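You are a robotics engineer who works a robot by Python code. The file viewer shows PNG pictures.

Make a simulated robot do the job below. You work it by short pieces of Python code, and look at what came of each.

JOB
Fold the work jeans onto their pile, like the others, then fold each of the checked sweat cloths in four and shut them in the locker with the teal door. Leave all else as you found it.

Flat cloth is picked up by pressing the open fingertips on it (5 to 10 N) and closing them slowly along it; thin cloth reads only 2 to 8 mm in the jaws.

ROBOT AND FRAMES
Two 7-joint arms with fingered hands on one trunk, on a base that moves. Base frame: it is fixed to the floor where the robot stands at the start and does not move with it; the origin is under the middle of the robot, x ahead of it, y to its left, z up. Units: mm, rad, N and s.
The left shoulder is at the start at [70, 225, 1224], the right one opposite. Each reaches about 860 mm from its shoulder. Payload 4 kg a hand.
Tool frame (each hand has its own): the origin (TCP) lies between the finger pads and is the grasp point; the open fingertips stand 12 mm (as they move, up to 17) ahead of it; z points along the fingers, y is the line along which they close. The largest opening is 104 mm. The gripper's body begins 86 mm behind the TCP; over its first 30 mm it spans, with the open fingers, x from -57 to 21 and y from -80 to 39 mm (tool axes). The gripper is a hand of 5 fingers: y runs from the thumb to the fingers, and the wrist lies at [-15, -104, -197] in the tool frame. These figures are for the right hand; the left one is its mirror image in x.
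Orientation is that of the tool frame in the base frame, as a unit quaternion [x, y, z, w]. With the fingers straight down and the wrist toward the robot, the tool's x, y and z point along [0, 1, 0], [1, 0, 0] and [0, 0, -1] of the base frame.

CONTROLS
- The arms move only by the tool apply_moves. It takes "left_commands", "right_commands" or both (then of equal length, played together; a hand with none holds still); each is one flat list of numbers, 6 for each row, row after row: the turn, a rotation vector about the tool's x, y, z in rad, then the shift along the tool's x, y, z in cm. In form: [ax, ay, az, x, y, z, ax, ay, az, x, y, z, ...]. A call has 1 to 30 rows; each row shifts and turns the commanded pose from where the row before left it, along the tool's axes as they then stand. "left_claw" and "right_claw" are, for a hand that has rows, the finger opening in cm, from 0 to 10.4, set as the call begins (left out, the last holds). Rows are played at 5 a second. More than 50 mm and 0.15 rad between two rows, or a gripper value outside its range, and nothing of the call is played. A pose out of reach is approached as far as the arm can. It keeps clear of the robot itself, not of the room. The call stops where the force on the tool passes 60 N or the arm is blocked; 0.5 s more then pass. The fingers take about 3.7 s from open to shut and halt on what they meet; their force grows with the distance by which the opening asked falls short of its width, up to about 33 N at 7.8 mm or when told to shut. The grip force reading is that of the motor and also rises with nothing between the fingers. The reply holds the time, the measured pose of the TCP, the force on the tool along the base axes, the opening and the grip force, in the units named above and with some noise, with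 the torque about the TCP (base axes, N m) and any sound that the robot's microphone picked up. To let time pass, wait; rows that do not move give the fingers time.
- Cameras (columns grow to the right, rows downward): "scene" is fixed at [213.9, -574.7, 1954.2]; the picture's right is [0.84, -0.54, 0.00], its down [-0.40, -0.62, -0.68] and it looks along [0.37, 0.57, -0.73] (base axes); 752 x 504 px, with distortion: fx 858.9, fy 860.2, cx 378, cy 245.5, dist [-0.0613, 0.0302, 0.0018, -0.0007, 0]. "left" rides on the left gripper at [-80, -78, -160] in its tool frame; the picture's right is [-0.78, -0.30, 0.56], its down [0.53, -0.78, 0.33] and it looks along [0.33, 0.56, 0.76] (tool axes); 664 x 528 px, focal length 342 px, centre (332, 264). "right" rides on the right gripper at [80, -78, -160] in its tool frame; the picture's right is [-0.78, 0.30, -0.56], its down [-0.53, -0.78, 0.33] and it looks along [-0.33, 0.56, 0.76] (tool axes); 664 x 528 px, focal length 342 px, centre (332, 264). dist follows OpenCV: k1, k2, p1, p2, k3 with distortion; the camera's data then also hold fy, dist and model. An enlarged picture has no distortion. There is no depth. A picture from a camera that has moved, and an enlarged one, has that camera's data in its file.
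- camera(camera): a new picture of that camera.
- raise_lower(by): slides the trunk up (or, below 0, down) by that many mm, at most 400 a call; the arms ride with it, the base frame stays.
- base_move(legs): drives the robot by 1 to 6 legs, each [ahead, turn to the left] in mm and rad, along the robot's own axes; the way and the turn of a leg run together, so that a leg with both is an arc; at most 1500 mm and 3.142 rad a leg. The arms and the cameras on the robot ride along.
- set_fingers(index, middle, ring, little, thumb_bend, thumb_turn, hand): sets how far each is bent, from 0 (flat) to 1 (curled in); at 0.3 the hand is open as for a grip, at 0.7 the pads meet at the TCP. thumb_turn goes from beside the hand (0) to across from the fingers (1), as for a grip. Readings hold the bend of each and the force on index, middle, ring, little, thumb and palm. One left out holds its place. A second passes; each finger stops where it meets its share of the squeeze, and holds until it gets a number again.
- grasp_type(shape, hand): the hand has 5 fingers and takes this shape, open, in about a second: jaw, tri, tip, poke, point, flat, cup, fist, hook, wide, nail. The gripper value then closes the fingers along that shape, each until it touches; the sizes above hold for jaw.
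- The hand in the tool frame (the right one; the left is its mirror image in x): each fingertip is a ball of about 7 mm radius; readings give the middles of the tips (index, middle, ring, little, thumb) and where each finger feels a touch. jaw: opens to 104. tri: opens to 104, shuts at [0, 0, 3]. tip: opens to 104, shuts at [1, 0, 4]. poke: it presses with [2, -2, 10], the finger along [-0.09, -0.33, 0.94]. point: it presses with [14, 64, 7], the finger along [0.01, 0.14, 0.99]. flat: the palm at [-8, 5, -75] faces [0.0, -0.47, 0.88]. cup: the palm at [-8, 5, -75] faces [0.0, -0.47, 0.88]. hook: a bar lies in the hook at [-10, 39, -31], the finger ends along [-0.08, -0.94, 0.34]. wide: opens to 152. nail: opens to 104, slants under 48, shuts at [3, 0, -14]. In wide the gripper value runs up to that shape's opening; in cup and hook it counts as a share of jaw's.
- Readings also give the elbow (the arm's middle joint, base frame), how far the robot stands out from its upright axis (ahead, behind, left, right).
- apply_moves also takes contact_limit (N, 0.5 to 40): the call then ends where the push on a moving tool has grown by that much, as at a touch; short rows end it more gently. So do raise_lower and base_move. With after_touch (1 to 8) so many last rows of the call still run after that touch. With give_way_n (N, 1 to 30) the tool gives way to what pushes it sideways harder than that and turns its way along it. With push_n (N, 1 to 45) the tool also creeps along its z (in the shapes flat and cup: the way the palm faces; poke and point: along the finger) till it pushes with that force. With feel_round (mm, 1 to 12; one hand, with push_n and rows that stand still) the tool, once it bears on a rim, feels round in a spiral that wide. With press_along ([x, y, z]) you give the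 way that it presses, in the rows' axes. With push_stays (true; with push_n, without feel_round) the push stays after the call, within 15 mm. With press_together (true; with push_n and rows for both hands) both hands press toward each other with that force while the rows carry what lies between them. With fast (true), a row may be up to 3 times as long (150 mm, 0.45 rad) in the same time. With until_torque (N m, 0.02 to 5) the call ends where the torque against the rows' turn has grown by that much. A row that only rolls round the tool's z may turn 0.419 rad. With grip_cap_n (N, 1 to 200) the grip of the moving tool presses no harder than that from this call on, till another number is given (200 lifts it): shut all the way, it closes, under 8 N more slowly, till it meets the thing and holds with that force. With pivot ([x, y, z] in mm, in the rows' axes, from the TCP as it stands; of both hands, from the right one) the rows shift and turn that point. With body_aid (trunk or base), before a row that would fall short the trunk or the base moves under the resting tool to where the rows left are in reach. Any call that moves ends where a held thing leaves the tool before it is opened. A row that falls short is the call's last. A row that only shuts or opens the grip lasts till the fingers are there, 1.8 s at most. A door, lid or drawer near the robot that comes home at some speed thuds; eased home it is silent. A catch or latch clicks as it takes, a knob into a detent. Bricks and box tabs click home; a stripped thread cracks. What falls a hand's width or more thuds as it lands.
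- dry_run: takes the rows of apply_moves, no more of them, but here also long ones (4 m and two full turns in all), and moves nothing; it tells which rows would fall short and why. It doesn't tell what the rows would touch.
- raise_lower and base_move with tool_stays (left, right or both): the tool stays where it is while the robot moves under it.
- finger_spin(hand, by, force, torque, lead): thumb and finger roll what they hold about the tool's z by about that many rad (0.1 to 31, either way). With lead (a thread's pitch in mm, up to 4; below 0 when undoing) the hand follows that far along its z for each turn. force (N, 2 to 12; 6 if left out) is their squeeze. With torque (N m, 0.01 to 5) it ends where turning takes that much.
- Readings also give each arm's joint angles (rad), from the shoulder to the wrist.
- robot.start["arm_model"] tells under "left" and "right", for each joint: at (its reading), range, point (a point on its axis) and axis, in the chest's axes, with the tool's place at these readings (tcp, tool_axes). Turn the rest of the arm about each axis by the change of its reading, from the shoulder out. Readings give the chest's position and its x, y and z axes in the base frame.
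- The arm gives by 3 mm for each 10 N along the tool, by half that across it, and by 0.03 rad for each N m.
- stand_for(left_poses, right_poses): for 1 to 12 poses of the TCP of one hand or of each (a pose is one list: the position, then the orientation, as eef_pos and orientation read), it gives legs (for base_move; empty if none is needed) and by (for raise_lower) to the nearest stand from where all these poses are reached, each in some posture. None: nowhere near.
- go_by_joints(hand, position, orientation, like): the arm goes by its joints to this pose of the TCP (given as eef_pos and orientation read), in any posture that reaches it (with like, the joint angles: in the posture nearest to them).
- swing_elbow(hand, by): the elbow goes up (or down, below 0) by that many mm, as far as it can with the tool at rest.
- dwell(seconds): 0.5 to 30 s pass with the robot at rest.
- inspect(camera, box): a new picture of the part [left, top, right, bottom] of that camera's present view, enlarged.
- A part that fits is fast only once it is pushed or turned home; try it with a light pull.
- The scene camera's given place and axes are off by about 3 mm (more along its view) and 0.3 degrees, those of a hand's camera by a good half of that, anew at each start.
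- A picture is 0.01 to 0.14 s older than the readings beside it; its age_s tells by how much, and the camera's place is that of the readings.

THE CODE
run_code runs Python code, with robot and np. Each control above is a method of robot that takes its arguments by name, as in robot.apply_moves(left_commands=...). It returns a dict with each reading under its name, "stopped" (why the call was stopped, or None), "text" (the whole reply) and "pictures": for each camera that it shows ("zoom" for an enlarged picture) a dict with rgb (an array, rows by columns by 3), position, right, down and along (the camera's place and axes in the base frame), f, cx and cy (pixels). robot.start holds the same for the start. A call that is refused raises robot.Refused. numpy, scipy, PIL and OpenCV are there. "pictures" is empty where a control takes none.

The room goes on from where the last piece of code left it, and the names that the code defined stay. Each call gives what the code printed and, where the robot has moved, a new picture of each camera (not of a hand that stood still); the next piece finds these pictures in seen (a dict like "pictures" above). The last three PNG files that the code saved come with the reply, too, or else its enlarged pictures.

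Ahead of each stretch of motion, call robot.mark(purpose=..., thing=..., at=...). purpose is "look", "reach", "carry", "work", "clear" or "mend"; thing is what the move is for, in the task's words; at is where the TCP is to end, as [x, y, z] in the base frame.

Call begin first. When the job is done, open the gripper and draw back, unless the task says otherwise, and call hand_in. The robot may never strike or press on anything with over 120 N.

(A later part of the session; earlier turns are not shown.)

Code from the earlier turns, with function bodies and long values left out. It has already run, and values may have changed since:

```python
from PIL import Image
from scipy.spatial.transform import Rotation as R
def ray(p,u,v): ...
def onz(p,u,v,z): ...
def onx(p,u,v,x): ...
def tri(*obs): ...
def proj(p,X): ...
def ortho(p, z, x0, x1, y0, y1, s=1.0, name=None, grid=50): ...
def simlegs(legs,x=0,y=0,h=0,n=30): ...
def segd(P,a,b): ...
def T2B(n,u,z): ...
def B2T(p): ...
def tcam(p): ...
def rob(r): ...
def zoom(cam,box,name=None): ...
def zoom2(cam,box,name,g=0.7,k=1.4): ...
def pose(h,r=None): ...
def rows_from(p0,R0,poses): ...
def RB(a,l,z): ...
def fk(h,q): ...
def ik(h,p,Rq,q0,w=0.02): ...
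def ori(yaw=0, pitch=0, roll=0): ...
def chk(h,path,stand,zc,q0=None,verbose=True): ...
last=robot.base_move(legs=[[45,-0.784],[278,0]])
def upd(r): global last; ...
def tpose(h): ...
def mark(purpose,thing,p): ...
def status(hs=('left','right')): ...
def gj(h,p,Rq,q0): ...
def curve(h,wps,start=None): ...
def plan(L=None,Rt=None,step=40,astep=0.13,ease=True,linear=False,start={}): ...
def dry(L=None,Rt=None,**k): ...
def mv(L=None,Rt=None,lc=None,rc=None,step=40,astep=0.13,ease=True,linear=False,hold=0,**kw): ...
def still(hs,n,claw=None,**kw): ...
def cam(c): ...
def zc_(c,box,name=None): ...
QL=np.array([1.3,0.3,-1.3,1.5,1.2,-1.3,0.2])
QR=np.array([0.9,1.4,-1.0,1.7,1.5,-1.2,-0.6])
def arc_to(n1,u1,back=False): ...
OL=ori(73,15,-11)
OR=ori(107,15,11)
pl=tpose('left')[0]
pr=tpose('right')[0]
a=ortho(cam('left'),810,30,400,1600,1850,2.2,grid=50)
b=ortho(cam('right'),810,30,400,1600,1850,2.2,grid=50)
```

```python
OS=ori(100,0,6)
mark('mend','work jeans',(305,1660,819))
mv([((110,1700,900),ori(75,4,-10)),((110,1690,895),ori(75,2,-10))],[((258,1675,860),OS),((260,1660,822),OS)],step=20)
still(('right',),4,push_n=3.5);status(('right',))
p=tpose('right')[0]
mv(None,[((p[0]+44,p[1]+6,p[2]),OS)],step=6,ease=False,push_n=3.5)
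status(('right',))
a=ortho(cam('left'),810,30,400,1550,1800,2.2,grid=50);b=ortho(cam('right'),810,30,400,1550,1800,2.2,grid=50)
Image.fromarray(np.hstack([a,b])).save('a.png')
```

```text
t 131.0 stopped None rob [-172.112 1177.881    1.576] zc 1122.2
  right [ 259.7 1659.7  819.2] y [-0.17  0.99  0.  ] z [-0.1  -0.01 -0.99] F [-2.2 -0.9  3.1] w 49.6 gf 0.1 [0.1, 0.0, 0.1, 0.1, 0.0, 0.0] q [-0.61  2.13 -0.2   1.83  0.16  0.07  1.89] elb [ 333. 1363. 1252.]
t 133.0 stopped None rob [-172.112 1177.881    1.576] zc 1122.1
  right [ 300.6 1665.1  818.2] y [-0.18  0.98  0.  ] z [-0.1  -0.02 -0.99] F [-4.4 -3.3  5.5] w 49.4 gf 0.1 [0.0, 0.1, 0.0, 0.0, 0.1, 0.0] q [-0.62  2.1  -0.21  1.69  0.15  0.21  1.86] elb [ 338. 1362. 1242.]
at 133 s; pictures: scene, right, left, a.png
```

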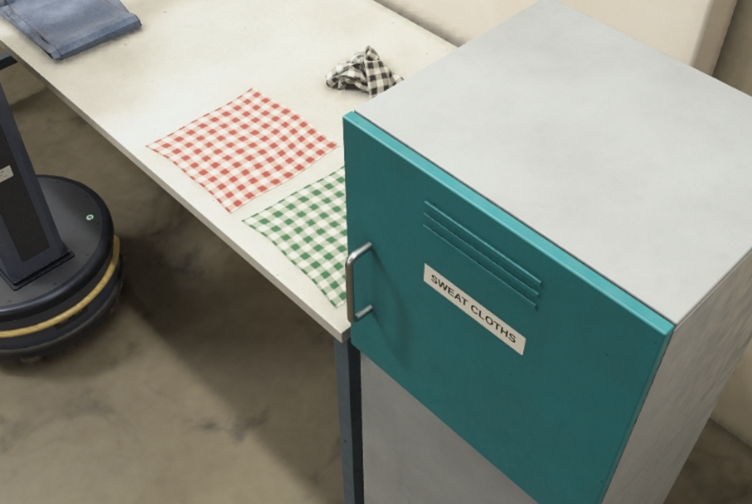

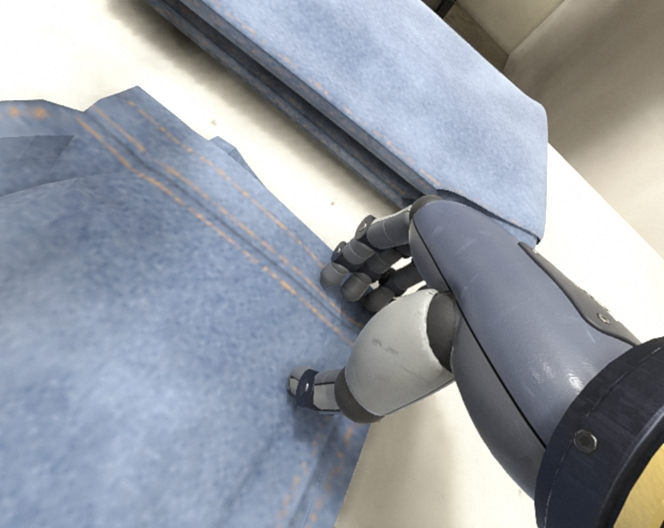

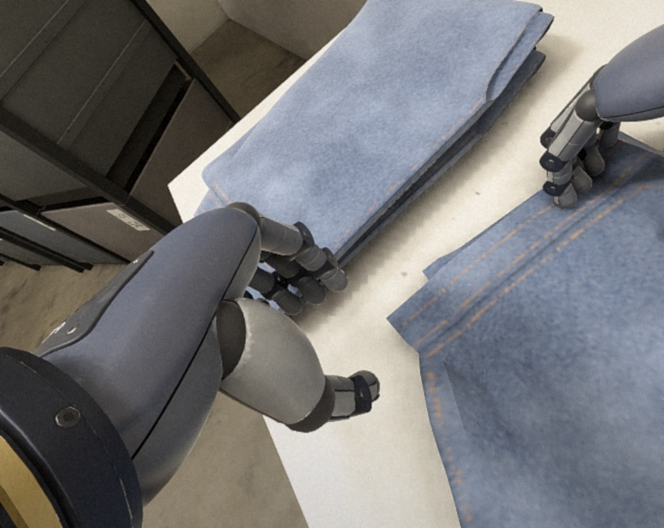

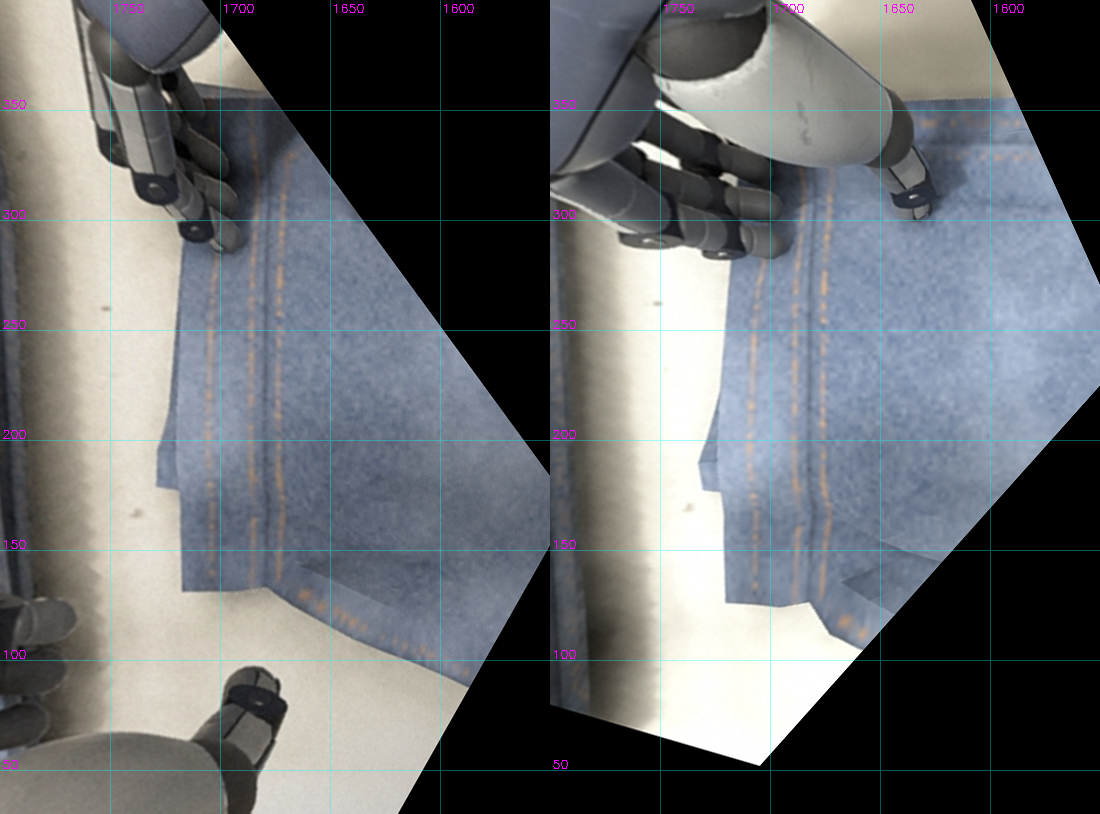

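```python
def tcp_for(tip_tool,world,Rq): return np.array(world,float)-Rq.apply(tip_tool)
print(last['left_fingertips'])
for yaw,pt,rl in ((60,-15,3),(50,-12,3),(40,-10,3)):
    Rq=ori(yaw,pt,rl);p=tcp_for([-6,30,4],[188,1728,811],Rq)
    print(yaw,p.round());dry([(p+[0,0,40],Rq),(p,Rq)])
for yaw,pt,rl in ((73,-6,-11),(65,-6,-11)):
    Rq=ori(yaw,pt,rl);p=tcp_for([5,33,4],[200,1742,810],Rq)
    print(yaw,p.round());dry([(p+[0,0,40],Rq),(p,Rq)])
zoom('left',[380,220,500,340],'a.png');zoom('right',[160,90,300,220],'b.png');
```

```text
[[-5.7, 31.2, 3.3], [11.4, 31.5, 3.6], [26.4, 32.5, -0.1], [43.8, 34.7, -11.9], [-0.4, -31.8, 3.4]]
60 [ 169. 1707.  823.]
6 rows: ["left hand would fall short: row 1, 2, 3, 4, 5, 6 (row 1: the arm would meet the robot's body; short by 5.0 mm and 0.017 rad; no clear posture reaches the last pose from here; with body_aid the robot looks for a place from which the rows are in reach)"]
50 [ 165. 1710.  821.]
7 rows: ["left hand would fall short: row 2, 3, 4, 5, 6, 7 (row 2: the arm would meet the robot's body; short by 19.0 mm and 0.122 rad; no clear posture reaches the last pose from here; with body_aid the robot looks for a place from which the rows are in reach)"]
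40 [ 162. 1714.  820.]
8 rows: ["left hand would fall short: row 2, 3, 4, 5, 6, 7, 8 (row 2: the arm would meet the robot's body; short by 14.0 mm and 0.105 rad; no clear posture reaches the last pose from here; with body_aid the robot looks for a place from which the rows are in reach)"]
73 [ 195. 1710.  818.]
5 rows: ["left hand would fall short: row 1, 2, 3, 4, 5 (row 1: the arm would meet the robot's body; short by 7.0 mm and 0.0 rad; no clear posture reaches the last pose from here; with body_aid the robot looks for a place from which the rows are in reach)"]
65 [ 190. 1711.  818.]
5 rows: ["left hand would fall short: row 1, 2, 3, 4, 5 (row 1: the arm would meet the robot's body; short by 6.0 mm and 0.017 rad; no clear posture reaches the last pose from here; with body_aid the robot looks for a place from which the rows are in reach)"]
at 133 s; pictures: scene, a.png, b.png
```

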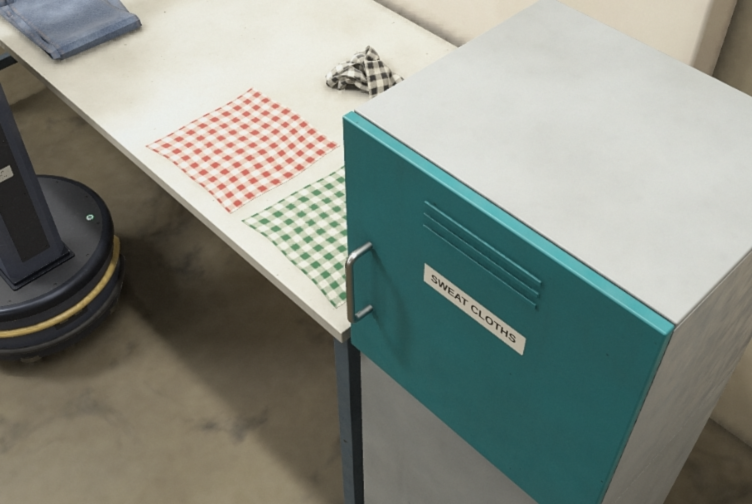

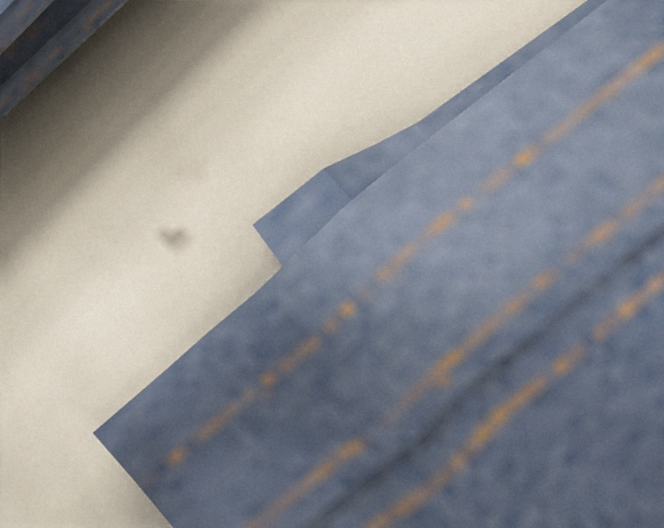

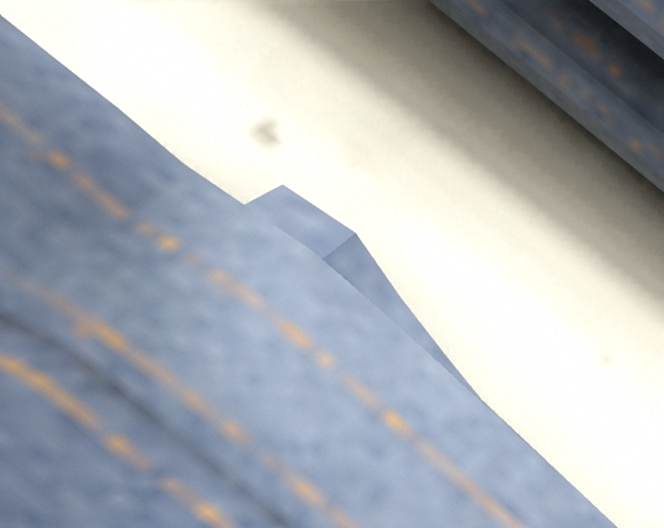

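```python
def xf(wps,S_):
    C=rob(last);dR=R.from_euler('z',C[2]-S_[2]);out=[]
    for p,Rq in wps:
        out.append((dR.apply(np.array(p,float)-[S_[0],S_[1],0])+[C[0],C[1],0],dR*Rq))
    return out
C=rob(last)
SA=(C[0],C[1],np.radians(50));SB=(C[0],C[1],np.radians(-10))
Rp=ori(60,-15,3)
LA=[((169,1707,880),Rp),((169,1707,823),Rp),((200,1705,818),ori(73,-5,-11)),((190,1620,940),ori(73,0,-11)),((180,1400,1000),ori(73,5,-11))]
RA=[((300,1665,880),OS),((345,1665,819),OS),((335,1700,818),ori(103,-5,11)),((325,1615,940),ori(103,0,11)),((315,1395,1000),ori(103,5,11))]
LB=[LA[-1],((170,1200,940),ori(75,12,-11)),((165,1085,860),ori(75,20,-11))]
RB_=[RA[-1],((305,1200,940),ori(103,12,11)),((300,1085,860),ori(103,20,11))]
q,_=chk('left',LA,SA,1122,QL);chk('left',LB,SB,1122,q)
q,_=chk('right',RA,SA,1122,QR);chk('right',RB_,SB,1122,q)
dry(xf(LA,SA)+xf(LB,SB),xf(RA,SA)+xf(RB_,SB));
```

```text
[ 169 1707  880] 0.0 0.0 [ 1.35  0.33 -1.29  1.34  0.95 -1.59  1.07] elb [-168. 1672. 1057.]
[ 169 1707  823] 0.0 0.0 [ 1.26  0.33 -1.33  1.3   0.89 -1.49  1.09] elb [-170. 1666. 1030.]
[ 200 1705  818] 0.0 0.0 [ 1.16  0.35 -1.28  1.43  0.64 -1.4   1.51] elb [-185. 1661. 1001.]
[ 190 1620  940] 0.0 0.0 [ 1.31  0.3  -1.24  1.76  0.68 -1.78  1.68] elb [-159. 1665. 1045.]
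[ 180 1400 1000] 0.0 0.0 [ 1.76 -0.14 -1.51  1.9   1.12 -1.98  2.37] elb [ -45. 1577. 1185.]
[ 180 1400 1000] 25.0 0.14 [ 2.55  0.68 -2.27  2.48  1.85 -1.77  2.97] elb [ 127. 1553. 1334.]
[ 170 1200  940] 10.4 0.09 [ 2.71 -0.37 -2.3   2.13  2.39 -1.19  2.97] elb [  48. 1232. 1392.]
[ 165 1085  860] 36.3 0.32 [ 1.89 -0.37 -2.11  1.53  1.93 -1.86  2.97] elb [ 197. 1203. 1208.]
[ 300 1665  880] 0.0 0.0 [ 1.26  0.33 -1.09  1.05  1.39 -1.13 -0.26] elb [ 310. 1263. 1034.]
[ 345 1665  819] 0.0 0.0 [ 1.21  0.27 -1.06  0.78  1.44 -1.06 -0.52] elb [ 296. 1275. 1017.]
[ 335 1700  818] 7.6 0.04 [ 1.37 -0.06 -1.01  0.13  1.52 -1.14 -0.83] elb [ 226. 1358. 1068.]
[ 325 1615  940] 0.0 0.0 [ 1.3   0.44 -0.98  1.12  1.52 -1.32 -0.32] elb [ 333. 1233. 1050.]
[ 315 1395 1000] 0.0 0.0 [ 1.11  1.16 -0.81  1.89  1.85 -1.27 -0.2 ] elb [ 360. 1001. 1069.]
[ 315 1395 1000] 13.4 0.07 [ 1.69 -0.37 -1.56  0.74  2.35 -1.21 -0.89] elb [ 175. 1029. 1158.]
[ 305 1200  940] 0.0 0.0 [ 1.54  0.18 -1.57  1.23  2.37 -1.22 -1.04] elb [ 174.  849. 1111.]
[ 300 1085  860] 0.0 0.0 [ 1.33  0.44 -1.54  1.24  2.41 -1.3  -1.35] elb [ 130.  771. 1050.]
52 rows: ['left hand would fall short: row 20, 21, 22, 23, 24, 25, 26, 27 (row 20: joint 4, 7 at its end (1 is at the shoulder); short by 54.0 mm and 0.087 rad; no clear posture reaches the last pose from here; it does with the tool turned by [0.017, -0.262, -0.052] rad about the base axes; with body_aid the robot looks for a place from which the rows are in reach)', 'right hand would fall short: row 6, 7, 8, 9, 10, 11, 12, 18, 19, 20, 21, 22, 23, 24, 25, 26, 27 (row 6: joint 1, 2 at its end (1 is at the shoulder); short by 43.0 mm and 0.07 rad; the last pose is in reach with the trunk moved by 50.0 mm; with body_aid the robot looks for a place from which the rows are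 in reach)']
at 133 s; pictures: scene
```

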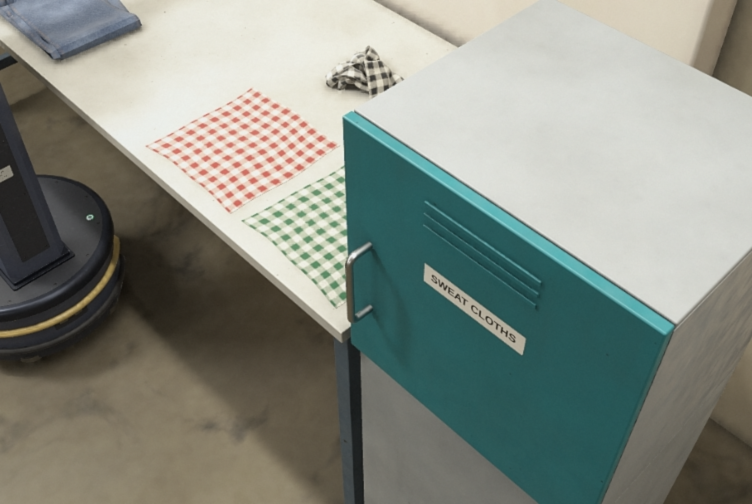

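```python
QL0=np.array([1.0,1.0,-1.0,1.7,1.8,-1.4,-1.2]);QR0=np.array([1.4,0.0,-1.5,1.4,1.4,-1.3,0.0])
def trial(S_,zc=1122,yl=-80,yr=70,verbose=False):
    L=[((200,1712,818),ori(yl,5,0)),((190,1620,950),ori(yl,0,0)),((180,1400,1030),ori(yl,-5,0)),((170,1200,950),ori(yl,-12,0)),((165,1085,860),ori(yl,-18,0))]
    Rr=[((335,1700,818),ori(yr,-5,8)),((325,1615,950),ori(yr,0,8)),((315,1395,1030),ori(yr,5,8)),((305,1200,950),ori(yr,12,8)),((300,1085,860),ori(yr,18,8))]
    out=[]
    for h,P_,q in (('left',L,QL0),('right',Rr,QR0)):
        em=0;j2=9;j4=0
        for w in P_:
            q,e=chk(h,[w],S_,zc,q,verbose);em=max(em,e[0]);j2=min(j2,q[1]);j4=max(j4,q[3])
        out.append((round(em),round(j2,2),round(j4,2)))
    return out,L,Rr
for n0 in (-170,-220):
  for u0 in (1340,1390,1440):
    for hd in (0,):
        print(n0,u0,hd,trial((n0,u0,np.radians(hd)))[0])
```

```text
-170 1340 0 [(0, np.float64(-0.35), np.float64(2.25)), (40, np.float64(-0.37), np.float64(1.91))]
-170 1390 0 [(19, np.float64(-0.37), np.float64(2.26)), (15, np.float64(-0.37), np.float64(1.87))]
-170 1440 0 [(43, np.float64(-0.37), np.float64(2.32)), (0, np.float64(-0.3), np.float64(1.81))]
-220 1340 0 [(0, np.float64(-0.34), np.float64(2.09)), (53, np.float64(-0.37), np.float64(1.71))]
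-220 1390 0 [(19, np.float64(-0.37), np.float64(2.09)), (28, np.float64(-0.37), np.float64(1.66))]
-220 1440 0 [(44, np.float64(-0.37), np.float64(2.14)), (7, np.float64(-0.37), np.float64(1.6))]
at 133 s; pictures: none, as the robot has not moved
```

```python
SA=(-180,1365,np.radians(18));SB=(-180,1365,np.radians(-16))
o,L_,R_=trial(SA)
q,_=chk('left',L_[:3],SA,1122,QL0);chk('left',L_[2:],SB,1122,q)
q,_=chk('right',[((300,1665,819),ori(80,0,6)),((345,1665,819),ori(80,0,6))]+R_[:3],SA,1122,QR0);chk('right',R_[2:],SB,1122,q)
```

```text
[ 200 1712  818] 0.0 0.0 [ 0.89  0.97 -0.99  1.67  1.88 -1.3  -1.21] elb [-110. 1901. 1005.]
[ 190 1620  950] 0.0 0.0 [ 1.18  0.86 -0.99  1.96  1.84 -1.41 -0.67] elb [ -53. 1895. 1045.]
[ 180 1400 1030] 0.0 0.0 [ 1.51  0.25 -1.14  1.93  1.68 -1.42 -0.02] elb [ 105. 1762. 1110.]
[ 180 1400 1030] 0.0 0.0 [ 1.46  1.02 -0.95  2.41  1.76 -1.42  0.31] elb [ 204. 1772. 1112.]
[ 170 1200  950] 0.0 0.0 [ 1.46  0.29 -1.33  2.01  1.33 -1.44  0.58] elb [ 278. 1546. 1092.]
[ 165 1085  860] 0.0 0.0 [ 1.37 -0.09 -1.5   1.52  1.22 -1.36  0.48] elb [ 244. 1427. 1059.]
[ 300 1665  819] 0.0 0.0 [ 1.24  0.12 -1.41  1.28  1.29 -0.93  0.06] elb [ 260. 1251. 1017.]
[ 345 1665  819] 0.0 0.0 [ 1.25  0.08 -1.36  1.08  1.39 -0.94 -0.14] elb [ 257. 1264. 1020.]
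[ 335 1700  818] 0.0 0.0 [ 1.29 -0.07 -1.4   0.93  1.32 -0.98  0.1 ] elb [ 243. 1311. 1033.]
[ 325 1615  950] 0.0 0.0 [ 1.42  0.28 -1.29  1.49  1.35 -1.13  0.31] elb [ 282. 1202. 1079.]
[ 315 1395 1030] 0.0 0.0 [ 1.4   0.95 -1.06  2.    1.66 -1.21  0.17] elb [ 231.  991. 1097.]
[ 315 1395 1030] 0.0 0.0 [ 1.5   0.08 -1.19  1.4   1.7  -1.23 -0.17] elb [ 141. 1032. 1107.]
[ 305 1200  950] 0.0 0.0 [ 1.21  0.57 -1.05  1.59  1.84 -1.24 -0.59] elb [  41.  897. 1029.]
[ 300 1085  860] 0.0 0.0 [ 0.97  0.72 -0.94  1.39  2.   -1.28 -1.06] elb [-20. 871. 987.]
at 133 s; pictures: none, as the robot has not moved
```

```python
mark('reach','work jeans',(190,1700,930))
mv([((90,1680,950),ori(60,5,-5))],[((295,1660,870),OS),((280,1660,950),ori(105,5,5))],step=35)
upd(robot.base_move(legs=[[175,0],[20,-1.262]]))
status()
OLm=ori(-82,12,0);ORm=ori(80,0,6)
gj('left',(170,1730,930),OLm,np.array([0.9,0.97,-0.99,1.67,1.88,-1.3,-1.2]))
gj('right',(320,1600,920),ORm,np.array([1.24,0.12,-1.41,1.28,1.29,-0.93,0.06]))
status()
a=ortho(cam('left'),810,0,420,1250,1850,1.1,grid=50);b=ortho(cam('right'),810,0,420,1250,1850,1.1,grid=50)
Image.fromarray(np.vstack([a,b])).save('a.png')
```

```text
Traceback (most recent call last):
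  File "code55", line 3, in <module>
    mv([((90,1680,950),ori(60,5,-5))],[((295,1660,870),OS),((280,1660,950),ori(105,5,5))],step=35)
    ~~^^^^^^^^^^^^^^^^^^^^^^^^^^^^^^^^^^^^^^^^^^^^^^^^^^^^^^^^^^^^^^^^^^^^^^^^^^^^^^^^^^^^^^^^^^^^
  File "code22", line 38, in mv
    o=plan(L,Rt,step,astep,ease,linear)
  File "code22", line 14, in plan
    seg=np.max([np.maximum(np.linalg.norm(np.diff(P,axis=0),axis=1)/step,(Rs[:-1].inv()*Rs[1:]).magnitude()/astep) for P,Rs in C.values()],0)+1e-3
        ~~~~~~^^^^^^^^^^^^^^^^^^^^^^^^^^^^^^^^^^^^^^^^^^^^^^^^^^^^^^^^^^^^^^^^^^^^^^^^^^^^^^^^^^^^^^^^^^^^^^^^^^^^^^^^^^^^^^^^^^^^^^^^^^^^^^^
ValueError: setting an array element with a sequence. The requested array has an inhomogeneous shape after 1 dimensions. The detected shape was (2,) + inhomogeneous part.
at 133 s; pictures: none, as the robot has not moved
```

```python
mv([((102,1686,920),ori(70,3,-8)),((90,1680,950),ori(60,5,-5))],[((295,1660,870),OS),((280,1660,950),ori(105,5,5))],step=35)
upd(robot.base_move(legs=[[175,0],[20,-1.262]]))
status()
OLm=ori(-82,12,0);ORm=ori(80,0,6)
gj('left',(170,1730,930),OLm,np.array([0.9,0.97,-0.99,1.67,1.88,-1.3,-1.2]))
gj('right',(320,1600,920),ORm,np.array([1.24,0.12,-1.41,1.28,1.29,-0.93,0.06]))
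status()
a=ortho(cam('left'),810,0,420,1250,1850,1.1,grid=50);b=ortho(cam('right'),810,0,420,1250,1850,1.1,grid=50)
Image.fromarray(np.vstack([a,b])).save('a.png')
```

```text
t 139.2 stopped None rob [-1.671340e+02  1.370674e+03  3.200000e-01] zc 1122.3
  left [ 395.9 1275.2  949.2] y [ 0.98 -0.2   0.08] z [ 0.06 -0.1  -0.99] F [ 1.5 -1.6  1.8] w 47.0 gf 0.1 [0.0, 0.1, 0.0, 0.0, 0.0, 0.0] q [ 1.57 -0.22 -1.52  1.33  0.94 -1.19  1.17] elb [ 163. 1617. 1122.]
  right [ 436.6 1086.8  947.7] y [0.83 0.55 0.08] z [ 0.02  0.12 -0.99] F [-1.2  0.5 -1.1] w 50.7 gf 0.1 [0.0, 0.0, 0.0, 0.1, 0.0, 0.0] q [-0.21  2.29 -0.44  1.83  0.19  0.36  1.9 ] elb [ 113.  957. 1326.]
t 146.7 stopped None rob [-1.671340e+02  1.370674e+03  3.200000e-01] zc 1123.3
  left [ 169.9 1730.2  929.8] y [ 0.14 -0.97  0.2 ] z [ 0.02 -0.2  -0.98] F [ 2.4 -0.9  1.2] w 47.1 gf 0.1 [0.0, 0.1, 0.0, 0.0, 0.0, 0.1] q [ 0.92  1.13 -0.81  1.81  2.13 -1.44 -1.16] elb [-136. 1923. 1041.]
  right [ 319.8 1600.4  919.7] y [ 0.17  0.99 -0.  ] z [-0.1   0.01 -0.99] F [-0.7  1.3 -1.1] w 50.7 gf 0.0 [0.0, 0.1, 0.0, 0.0, 0.0, 0.0] q [ 1.35  0.34 -1.3   1.58  1.38 -1.11  0.14] elb [ 298. 1189. 1060.]
at 147 s; pictures: scene, right, left, a.png
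```

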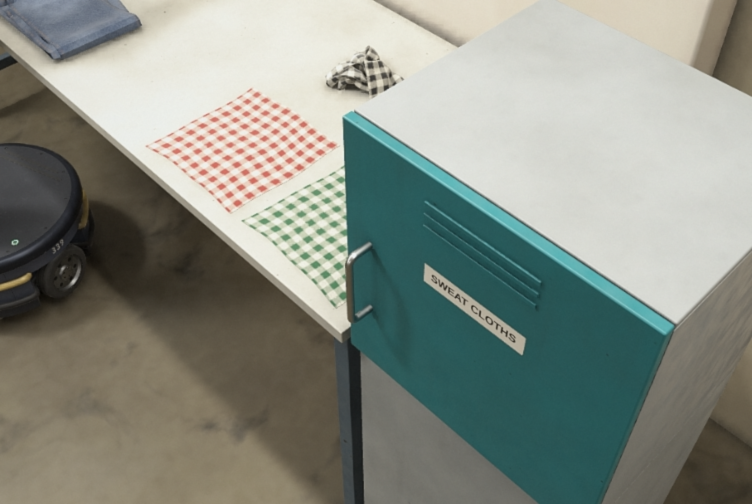

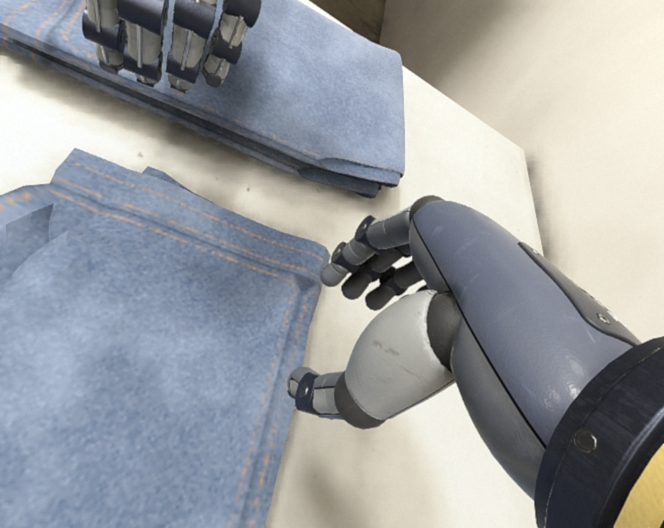

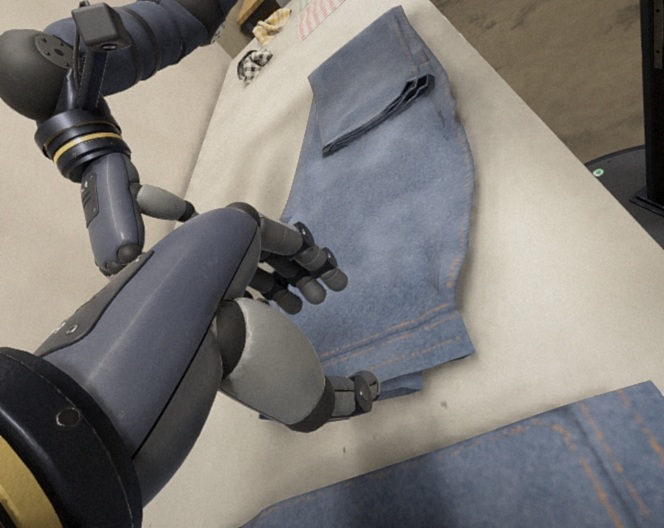

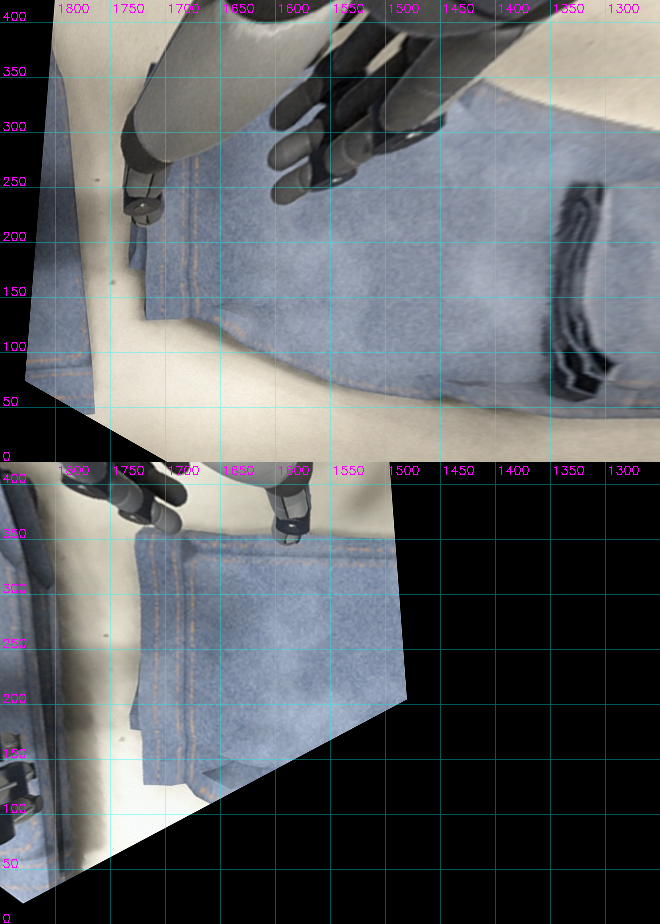

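```python
zl8=zc_('left',[330,330,500,460]);zr8=zc_('right',[50,120,220,250])
a=ortho(zl8,807,120,260,1690,1790,4,grid=20);b=ortho(zr8,807,120,260,1690,1790,4,grid=20)
Image.fromarray(np.hstack([a,b])).save('a.png')
pin=tcp_for([0,-47.5,3],[188,1729,811],OLm);print(pin)
dry([(pin+[0,0,45],OLm),(pin,OLm),(pin,OLm)],[((292,1650,870),ORm),((292,1660,820),ORm),((338,1662,820),ORm)]);
```

```text
[ 194.37945501 1683.60781899  823.81024812]
6 rows: ['every row is in reach']
at 147 s; pictures: scene, a.png
```

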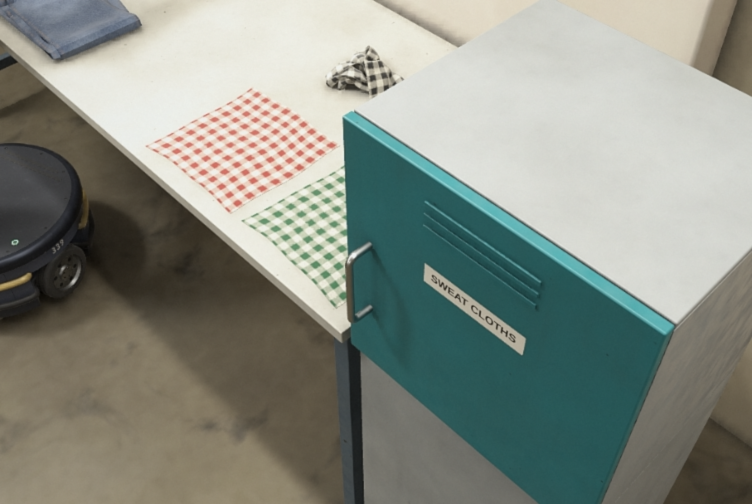

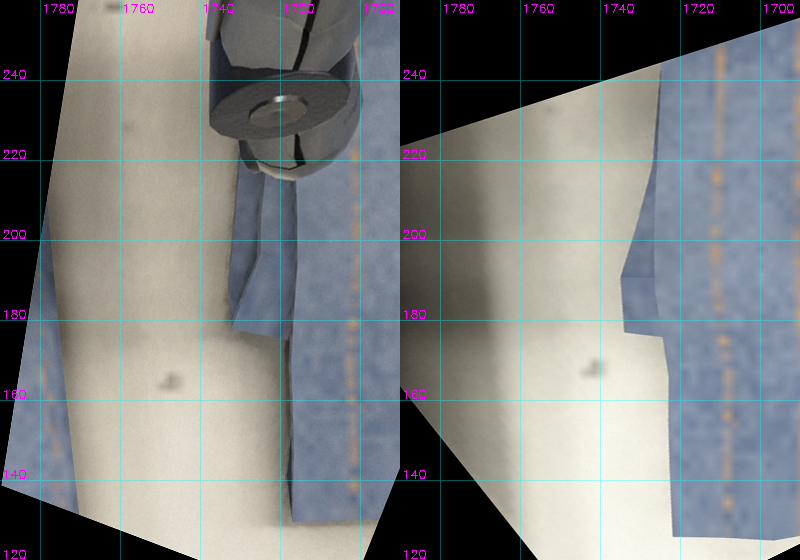

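```python
pin=tcp_for([0,-47.5,3],[188,1727.5,811],OLm)
mark('mend','work jeans',pin)
mv([(pin+[0,3,45],OLm),(pin+[0,1,3],OLm)],[((292,1648,870),ORm),((290,1656,830),ORm)],lc=80,step=18)
still(('left',),6,push_n=8,push_stays=True)
status(('left',));print(last['left_fingertips'][4])
zoom('left',[300,330,470,460],'a.png')
mv(None,[((290,1657,820),ORm)],step=6,hold=3,push_n=3)
p=tpose('right')[0]
mv(None,[((p[0]+24,p[1]+1,p[2]),ORm)],step=5,ease=False,push_n=3)
status()
a=ortho(cam('left'),810,60,420,1500,1800,2,grid=50);b=ortho(cam('right'),810,60,420,1500,1800,2,grid=50)
Image.fromarray(np.hstack([a,b])).save('b.png')
```

```text
t 150.4 stopped None rob [-1.670360e+02  1.370655e+03  3.200000e-01] zc 1123.2
  left [ 195.2 1681.8  821.3] y [ 0.14 -0.97  0.2 ] z [ 0.03 -0.2  -0.98] F [2.2 1.4 6.6] w 78.9 gf 0.1 [0.0, 0.0, 0.1, 0.1, 0.0, 0.0] q [ 0.76  0.97 -0.9   1.76  1.94 -1.26 -1.23] elb [-111. 1901.  989.]
[-0.8, -48.2, 3.0]
t 153.4 stopped None rob [-1.671340e+02  1.370674e+03  3.200000e-01] zc 1123.3
  left [ 194.7 1680.6  821.5] y [ 0.13 -0.97  0.2 ] z [ 0.04 -0.2  -0.98] F [2.5 0.2 7.5] w 80.5 gf 0.1 [0.0, 0.0, 0.1, 0.0, 0.0, 0.1] q [ 0.76  0.97 -0.9   1.76  1.94 -1.26 -1.24] elb [-110. 1901.  988.]
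  right [ 311.  1658.4  819.5] y [0.17 0.99 0.01] z [-0.11  0.03 -0.99] F [-5.6  0.1  4. ] w 50.0 gf 0.0 [0.0, 0.1, 0.0, 0.0, 0.0, 0.1] q [ 1.21  0.16 -1.4   1.34  1.26 -0.94  0.09] elb [ 278. 1243. 1011.]
at 154 s; pictures: scene, right, left, a.png, b.png
```

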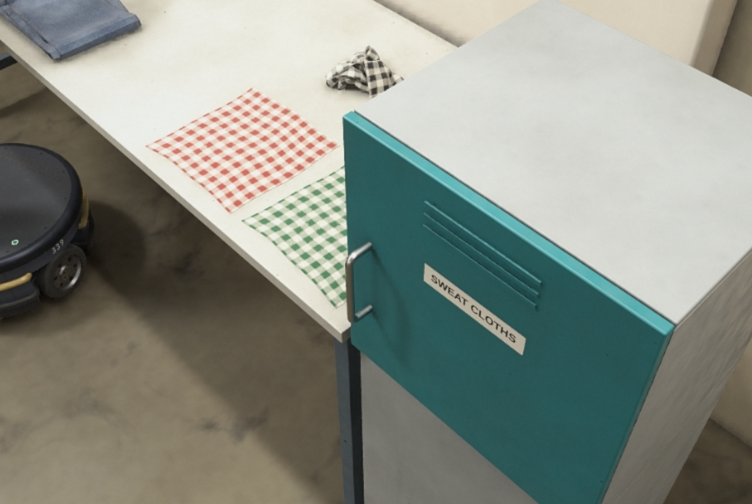

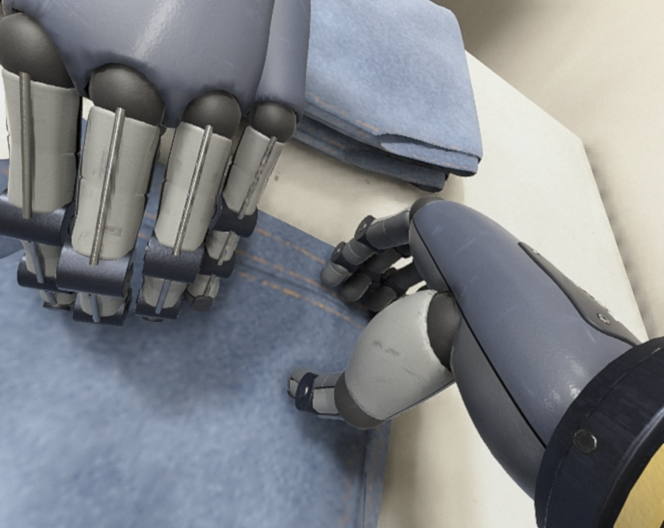

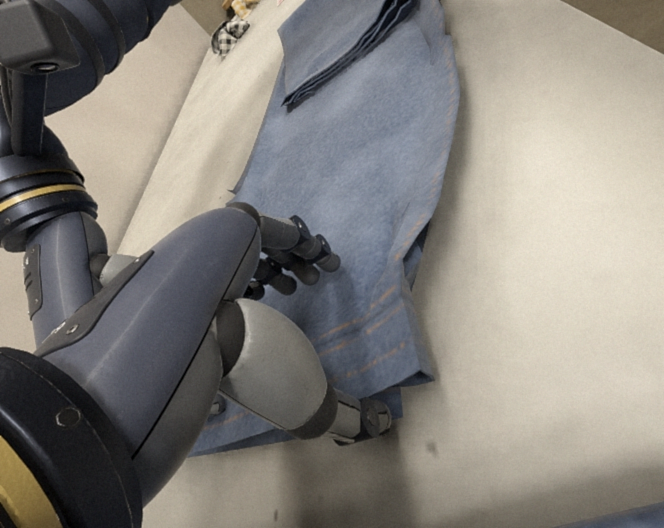

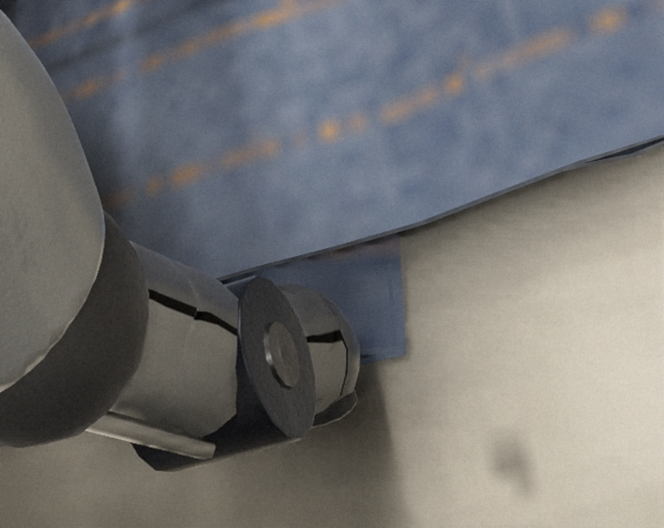

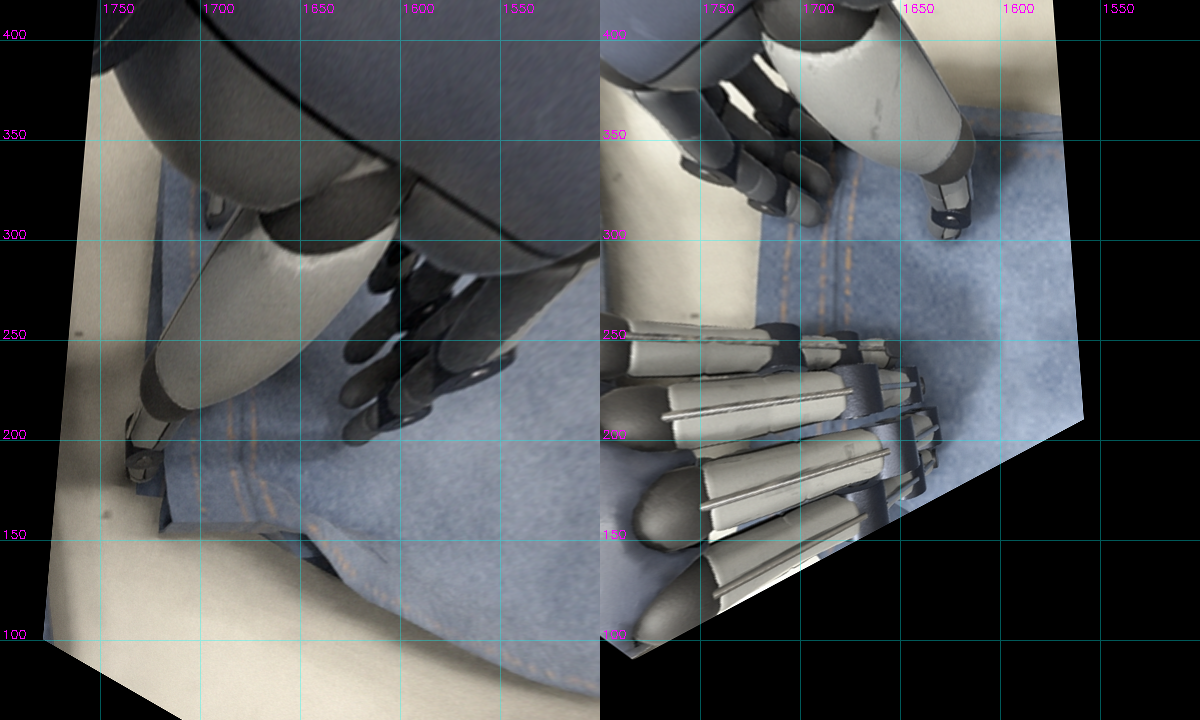

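```python
p=tpose('right')[0]
mv(None,[((p[0]+17,p[1],p[2]),ORm)],step=5,ease=False,push_n=3)
mark('reach','work jeans',(200,1712,860))
mv([((195,1685,850),OLm),((200,1700,868),OLm)],[((328,1660,845),ORm),((338,1690,868),ori(80,-3,6))],step=18,lc=48,rc=48)
status()
a=ortho(cam('left'),810,30,420,1250,1800,1.5,grid=50);b=ortho(cam('right'),810,30,420,1250,1800,1.5,grid=50)
Image.fromarray(np.vstack([a,b])).save('b.png')
zoom('left',[200,230,520,480],'a.png');
```

```text
STOP stopped in row 3 (right hand): the held thing left the tool; the commanded pose is now the measured one
t 155.8 stopped stopped in row 3 (right hand): the held thing left the tool; the commanded pose is now the measured one rob [-1.670360e+02  1.370655e+03  3.200000e-01] zc 1123.1
  left [ 196.2 1688.2  849. ] y [ 0.14 -0.97  0.22] z [ 0.03 -0.22 -0.98] F [ 2.2 -0.  -1.6] w 48.7 gf 0.2 [0.1, 0.0, 0.1, 0.1, 0.0, 0.0] q [ 0.8   0.99 -0.86  1.77  1.98 -1.31 -1.21] elb [-111. 1905.  997.]
  right [ 331.8 1664.2  846.2] y [ 0.18  0.98 -0.02] z [-0.11 -0.   -0.99] F [-1.   0.2 -2.7] w 47.3 gf 0.0 [0.0, 0.0, 0.0, 0.1, 0.1, 0.0] q [ 1.27  0.13 -1.36  1.26  1.32 -1.01  0.04] elb [ 281. 1256. 1029.]
at 156 s; pictures: scene, right, left, b.png, a.png
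```

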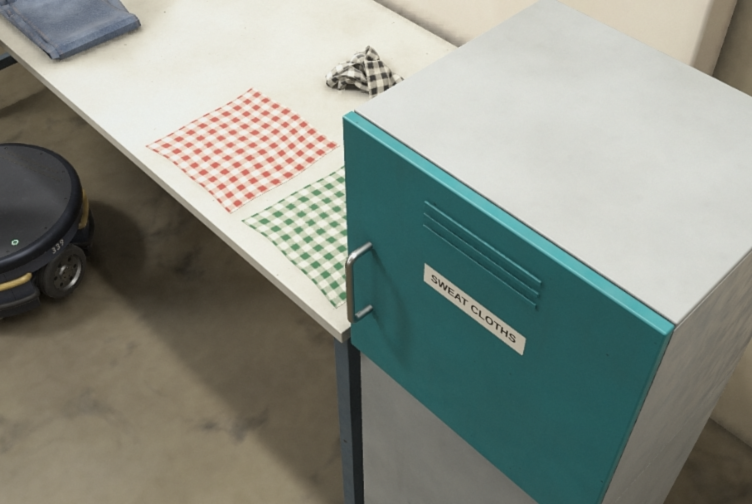

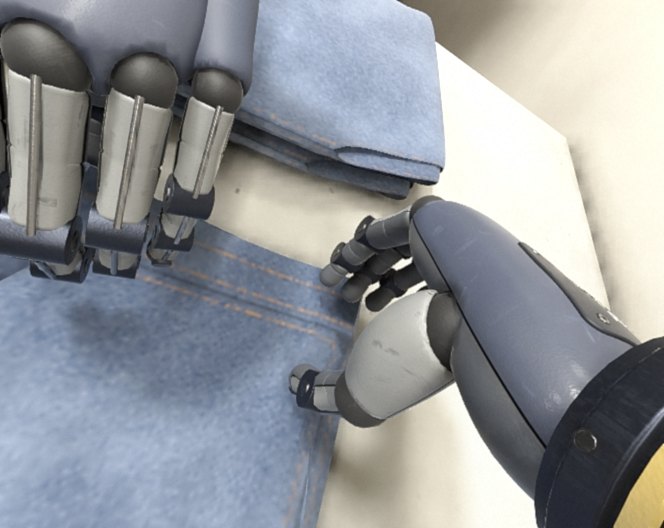

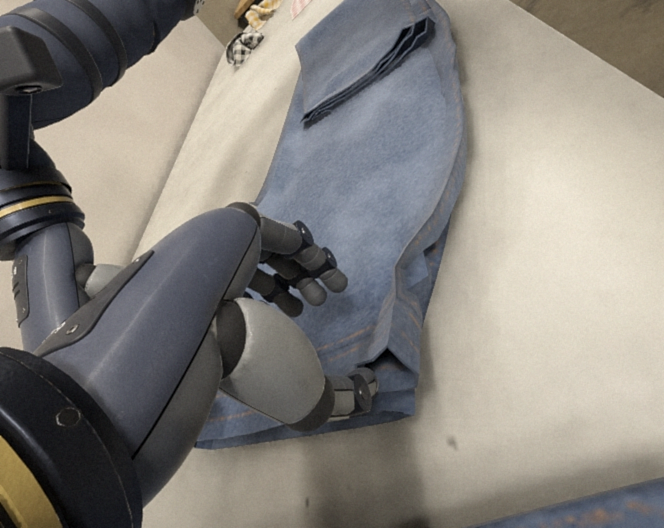

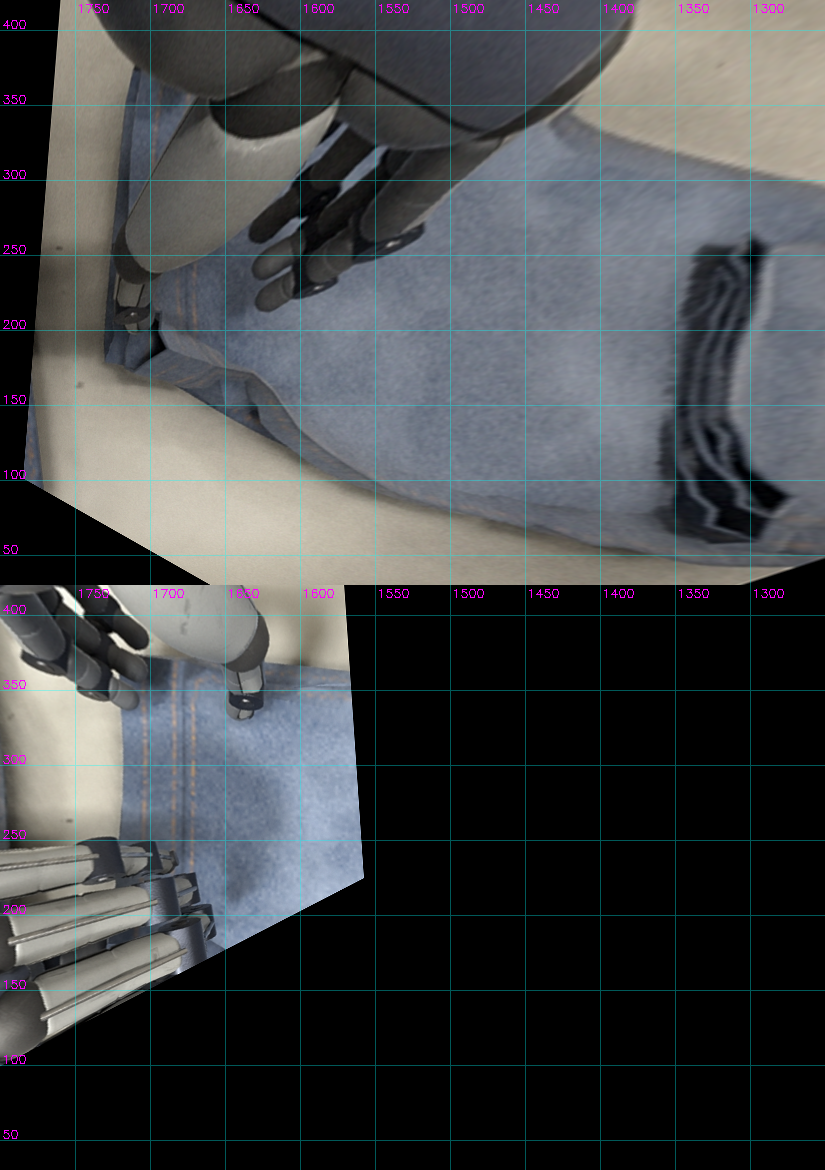

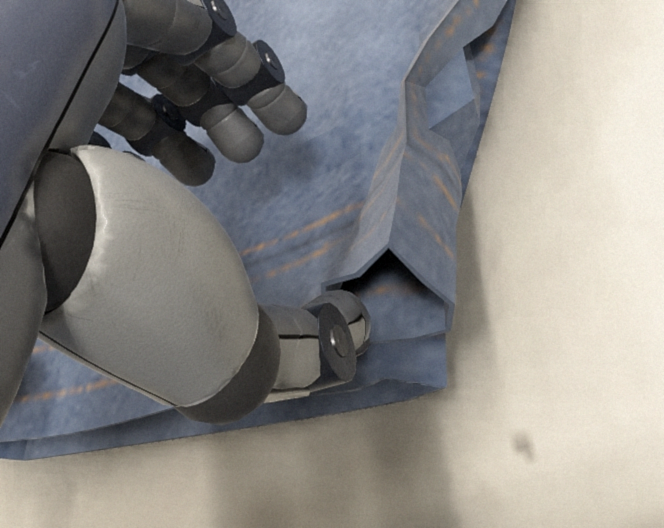

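```python
OL10=ori(-84,10,0);OR10=ori(86,-10,8);OL5=ori(-84,5,0);OR5=ori(86,-5,8)
pl=tcp_for([0,-31.5,3],[203,1741,810],OL10);pr=tcp_for([-11,31.5,3.5],[343,1732,810],OR10);print(pl,pr)
dry([(pl+[0,0,25],OL10),(pl,OL10),(pl+[0,-30,-3],OL5)],[(pr+[0,0,25],OR10),(pr,OR10),(pr+[0,-30,-3],OR5)])
mark('reach','work jeans',pl+[0,-28,-2])
mv([(pl+[0,0,24],OL10),(pl+[0,0,1],OL10)],[(pr+[0,0,24],OR10),(pr+[0,0,1],OR10)],step=12)
still(('left','right'),4,push_n=5)
status()
pl=tpose('left')[0];pr=tpose('right')[0]
mv([(pl+[0,-17,-2],OL5)],[(pr+[0,-17,-2],OR5)],step=3.5,ease=False,push_n=6)
status()
a=zoom('left',[170,230,520,500]);b=zoom('right',[150,170,500,440])
Image.fromarray(np.hstack([a['rgb'],b['rgb']])).save('a.png')
```

```text
[ 206.18817036 1710.66658524  818.42434086] [ 330.51608582 1702.64557628  820.39084668]
4 rows: ['every row is in reach']
t 159.1 stopped None rob [-1.670360e+02  1.370655e+03  3.200000e-01] zc 1123.4
  left [ 205.7 1709.8  817.9] y [ 0.1  -0.98  0.17] z [ 0.02 -0.17 -0.99] F [ 1.7 -0.5  5.7] w 47.6 gf 0.1 [0.0, 0.0, 0.0, 0.1, 5.1, 0.0] q [ 0.8   0.94 -0.89  1.65  1.93 -1.36 -1.31] elb [-100. 1899.  989.]
  right [ 329.1 1702.1  817.8] y [ 0.07  0.98 -0.17] z [-0.15 -0.15 -0.98] F [-0.3  1.9  4.7] w 48.1 gf 0.1 [0.1, 4.7, 0.1, 0.1, 0.0, 0.1] q [ 1.34 -0.14 -1.47  0.79  1.56 -1.07 -0.26] elb [ 253. 1341. 1051.]
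t 160.6 stopped None rob [-1.671340e+02  1.370674e+03  3.200000e-01] zc 1123.3
  left [ 205.9 1692.9  814.8] y [ 0.1  -0.99  0.09] z [ 0.01 -0.09 -1.  ] F [2.4 1.2 4.3] w 47.3 gf 0.1 [0.0, 0.0, 0.0, 0.1, 1.4, 0.0] q [ 0.82  0.92 -0.93  1.72  1.83 -1.34 -1.2 ] elb [ -92. 1897.  988.]
  right [ 329.1 1686.   816.8] y [ 0.07  0.99 -0.09] z [-0.14 -0.08 -0.99] F [-0.6  2.9  3.1] w 48.5 gf 0.0 [0.0, 4.0, 0.0, 0.0, 0.0, 0.0] q [ 1.31 -0.02 -1.46  0.99  1.53 -1.   -0.22] elb [ 268. 1302. 1039.]
at 161 s; pictures: scene, right, left, a.png
```

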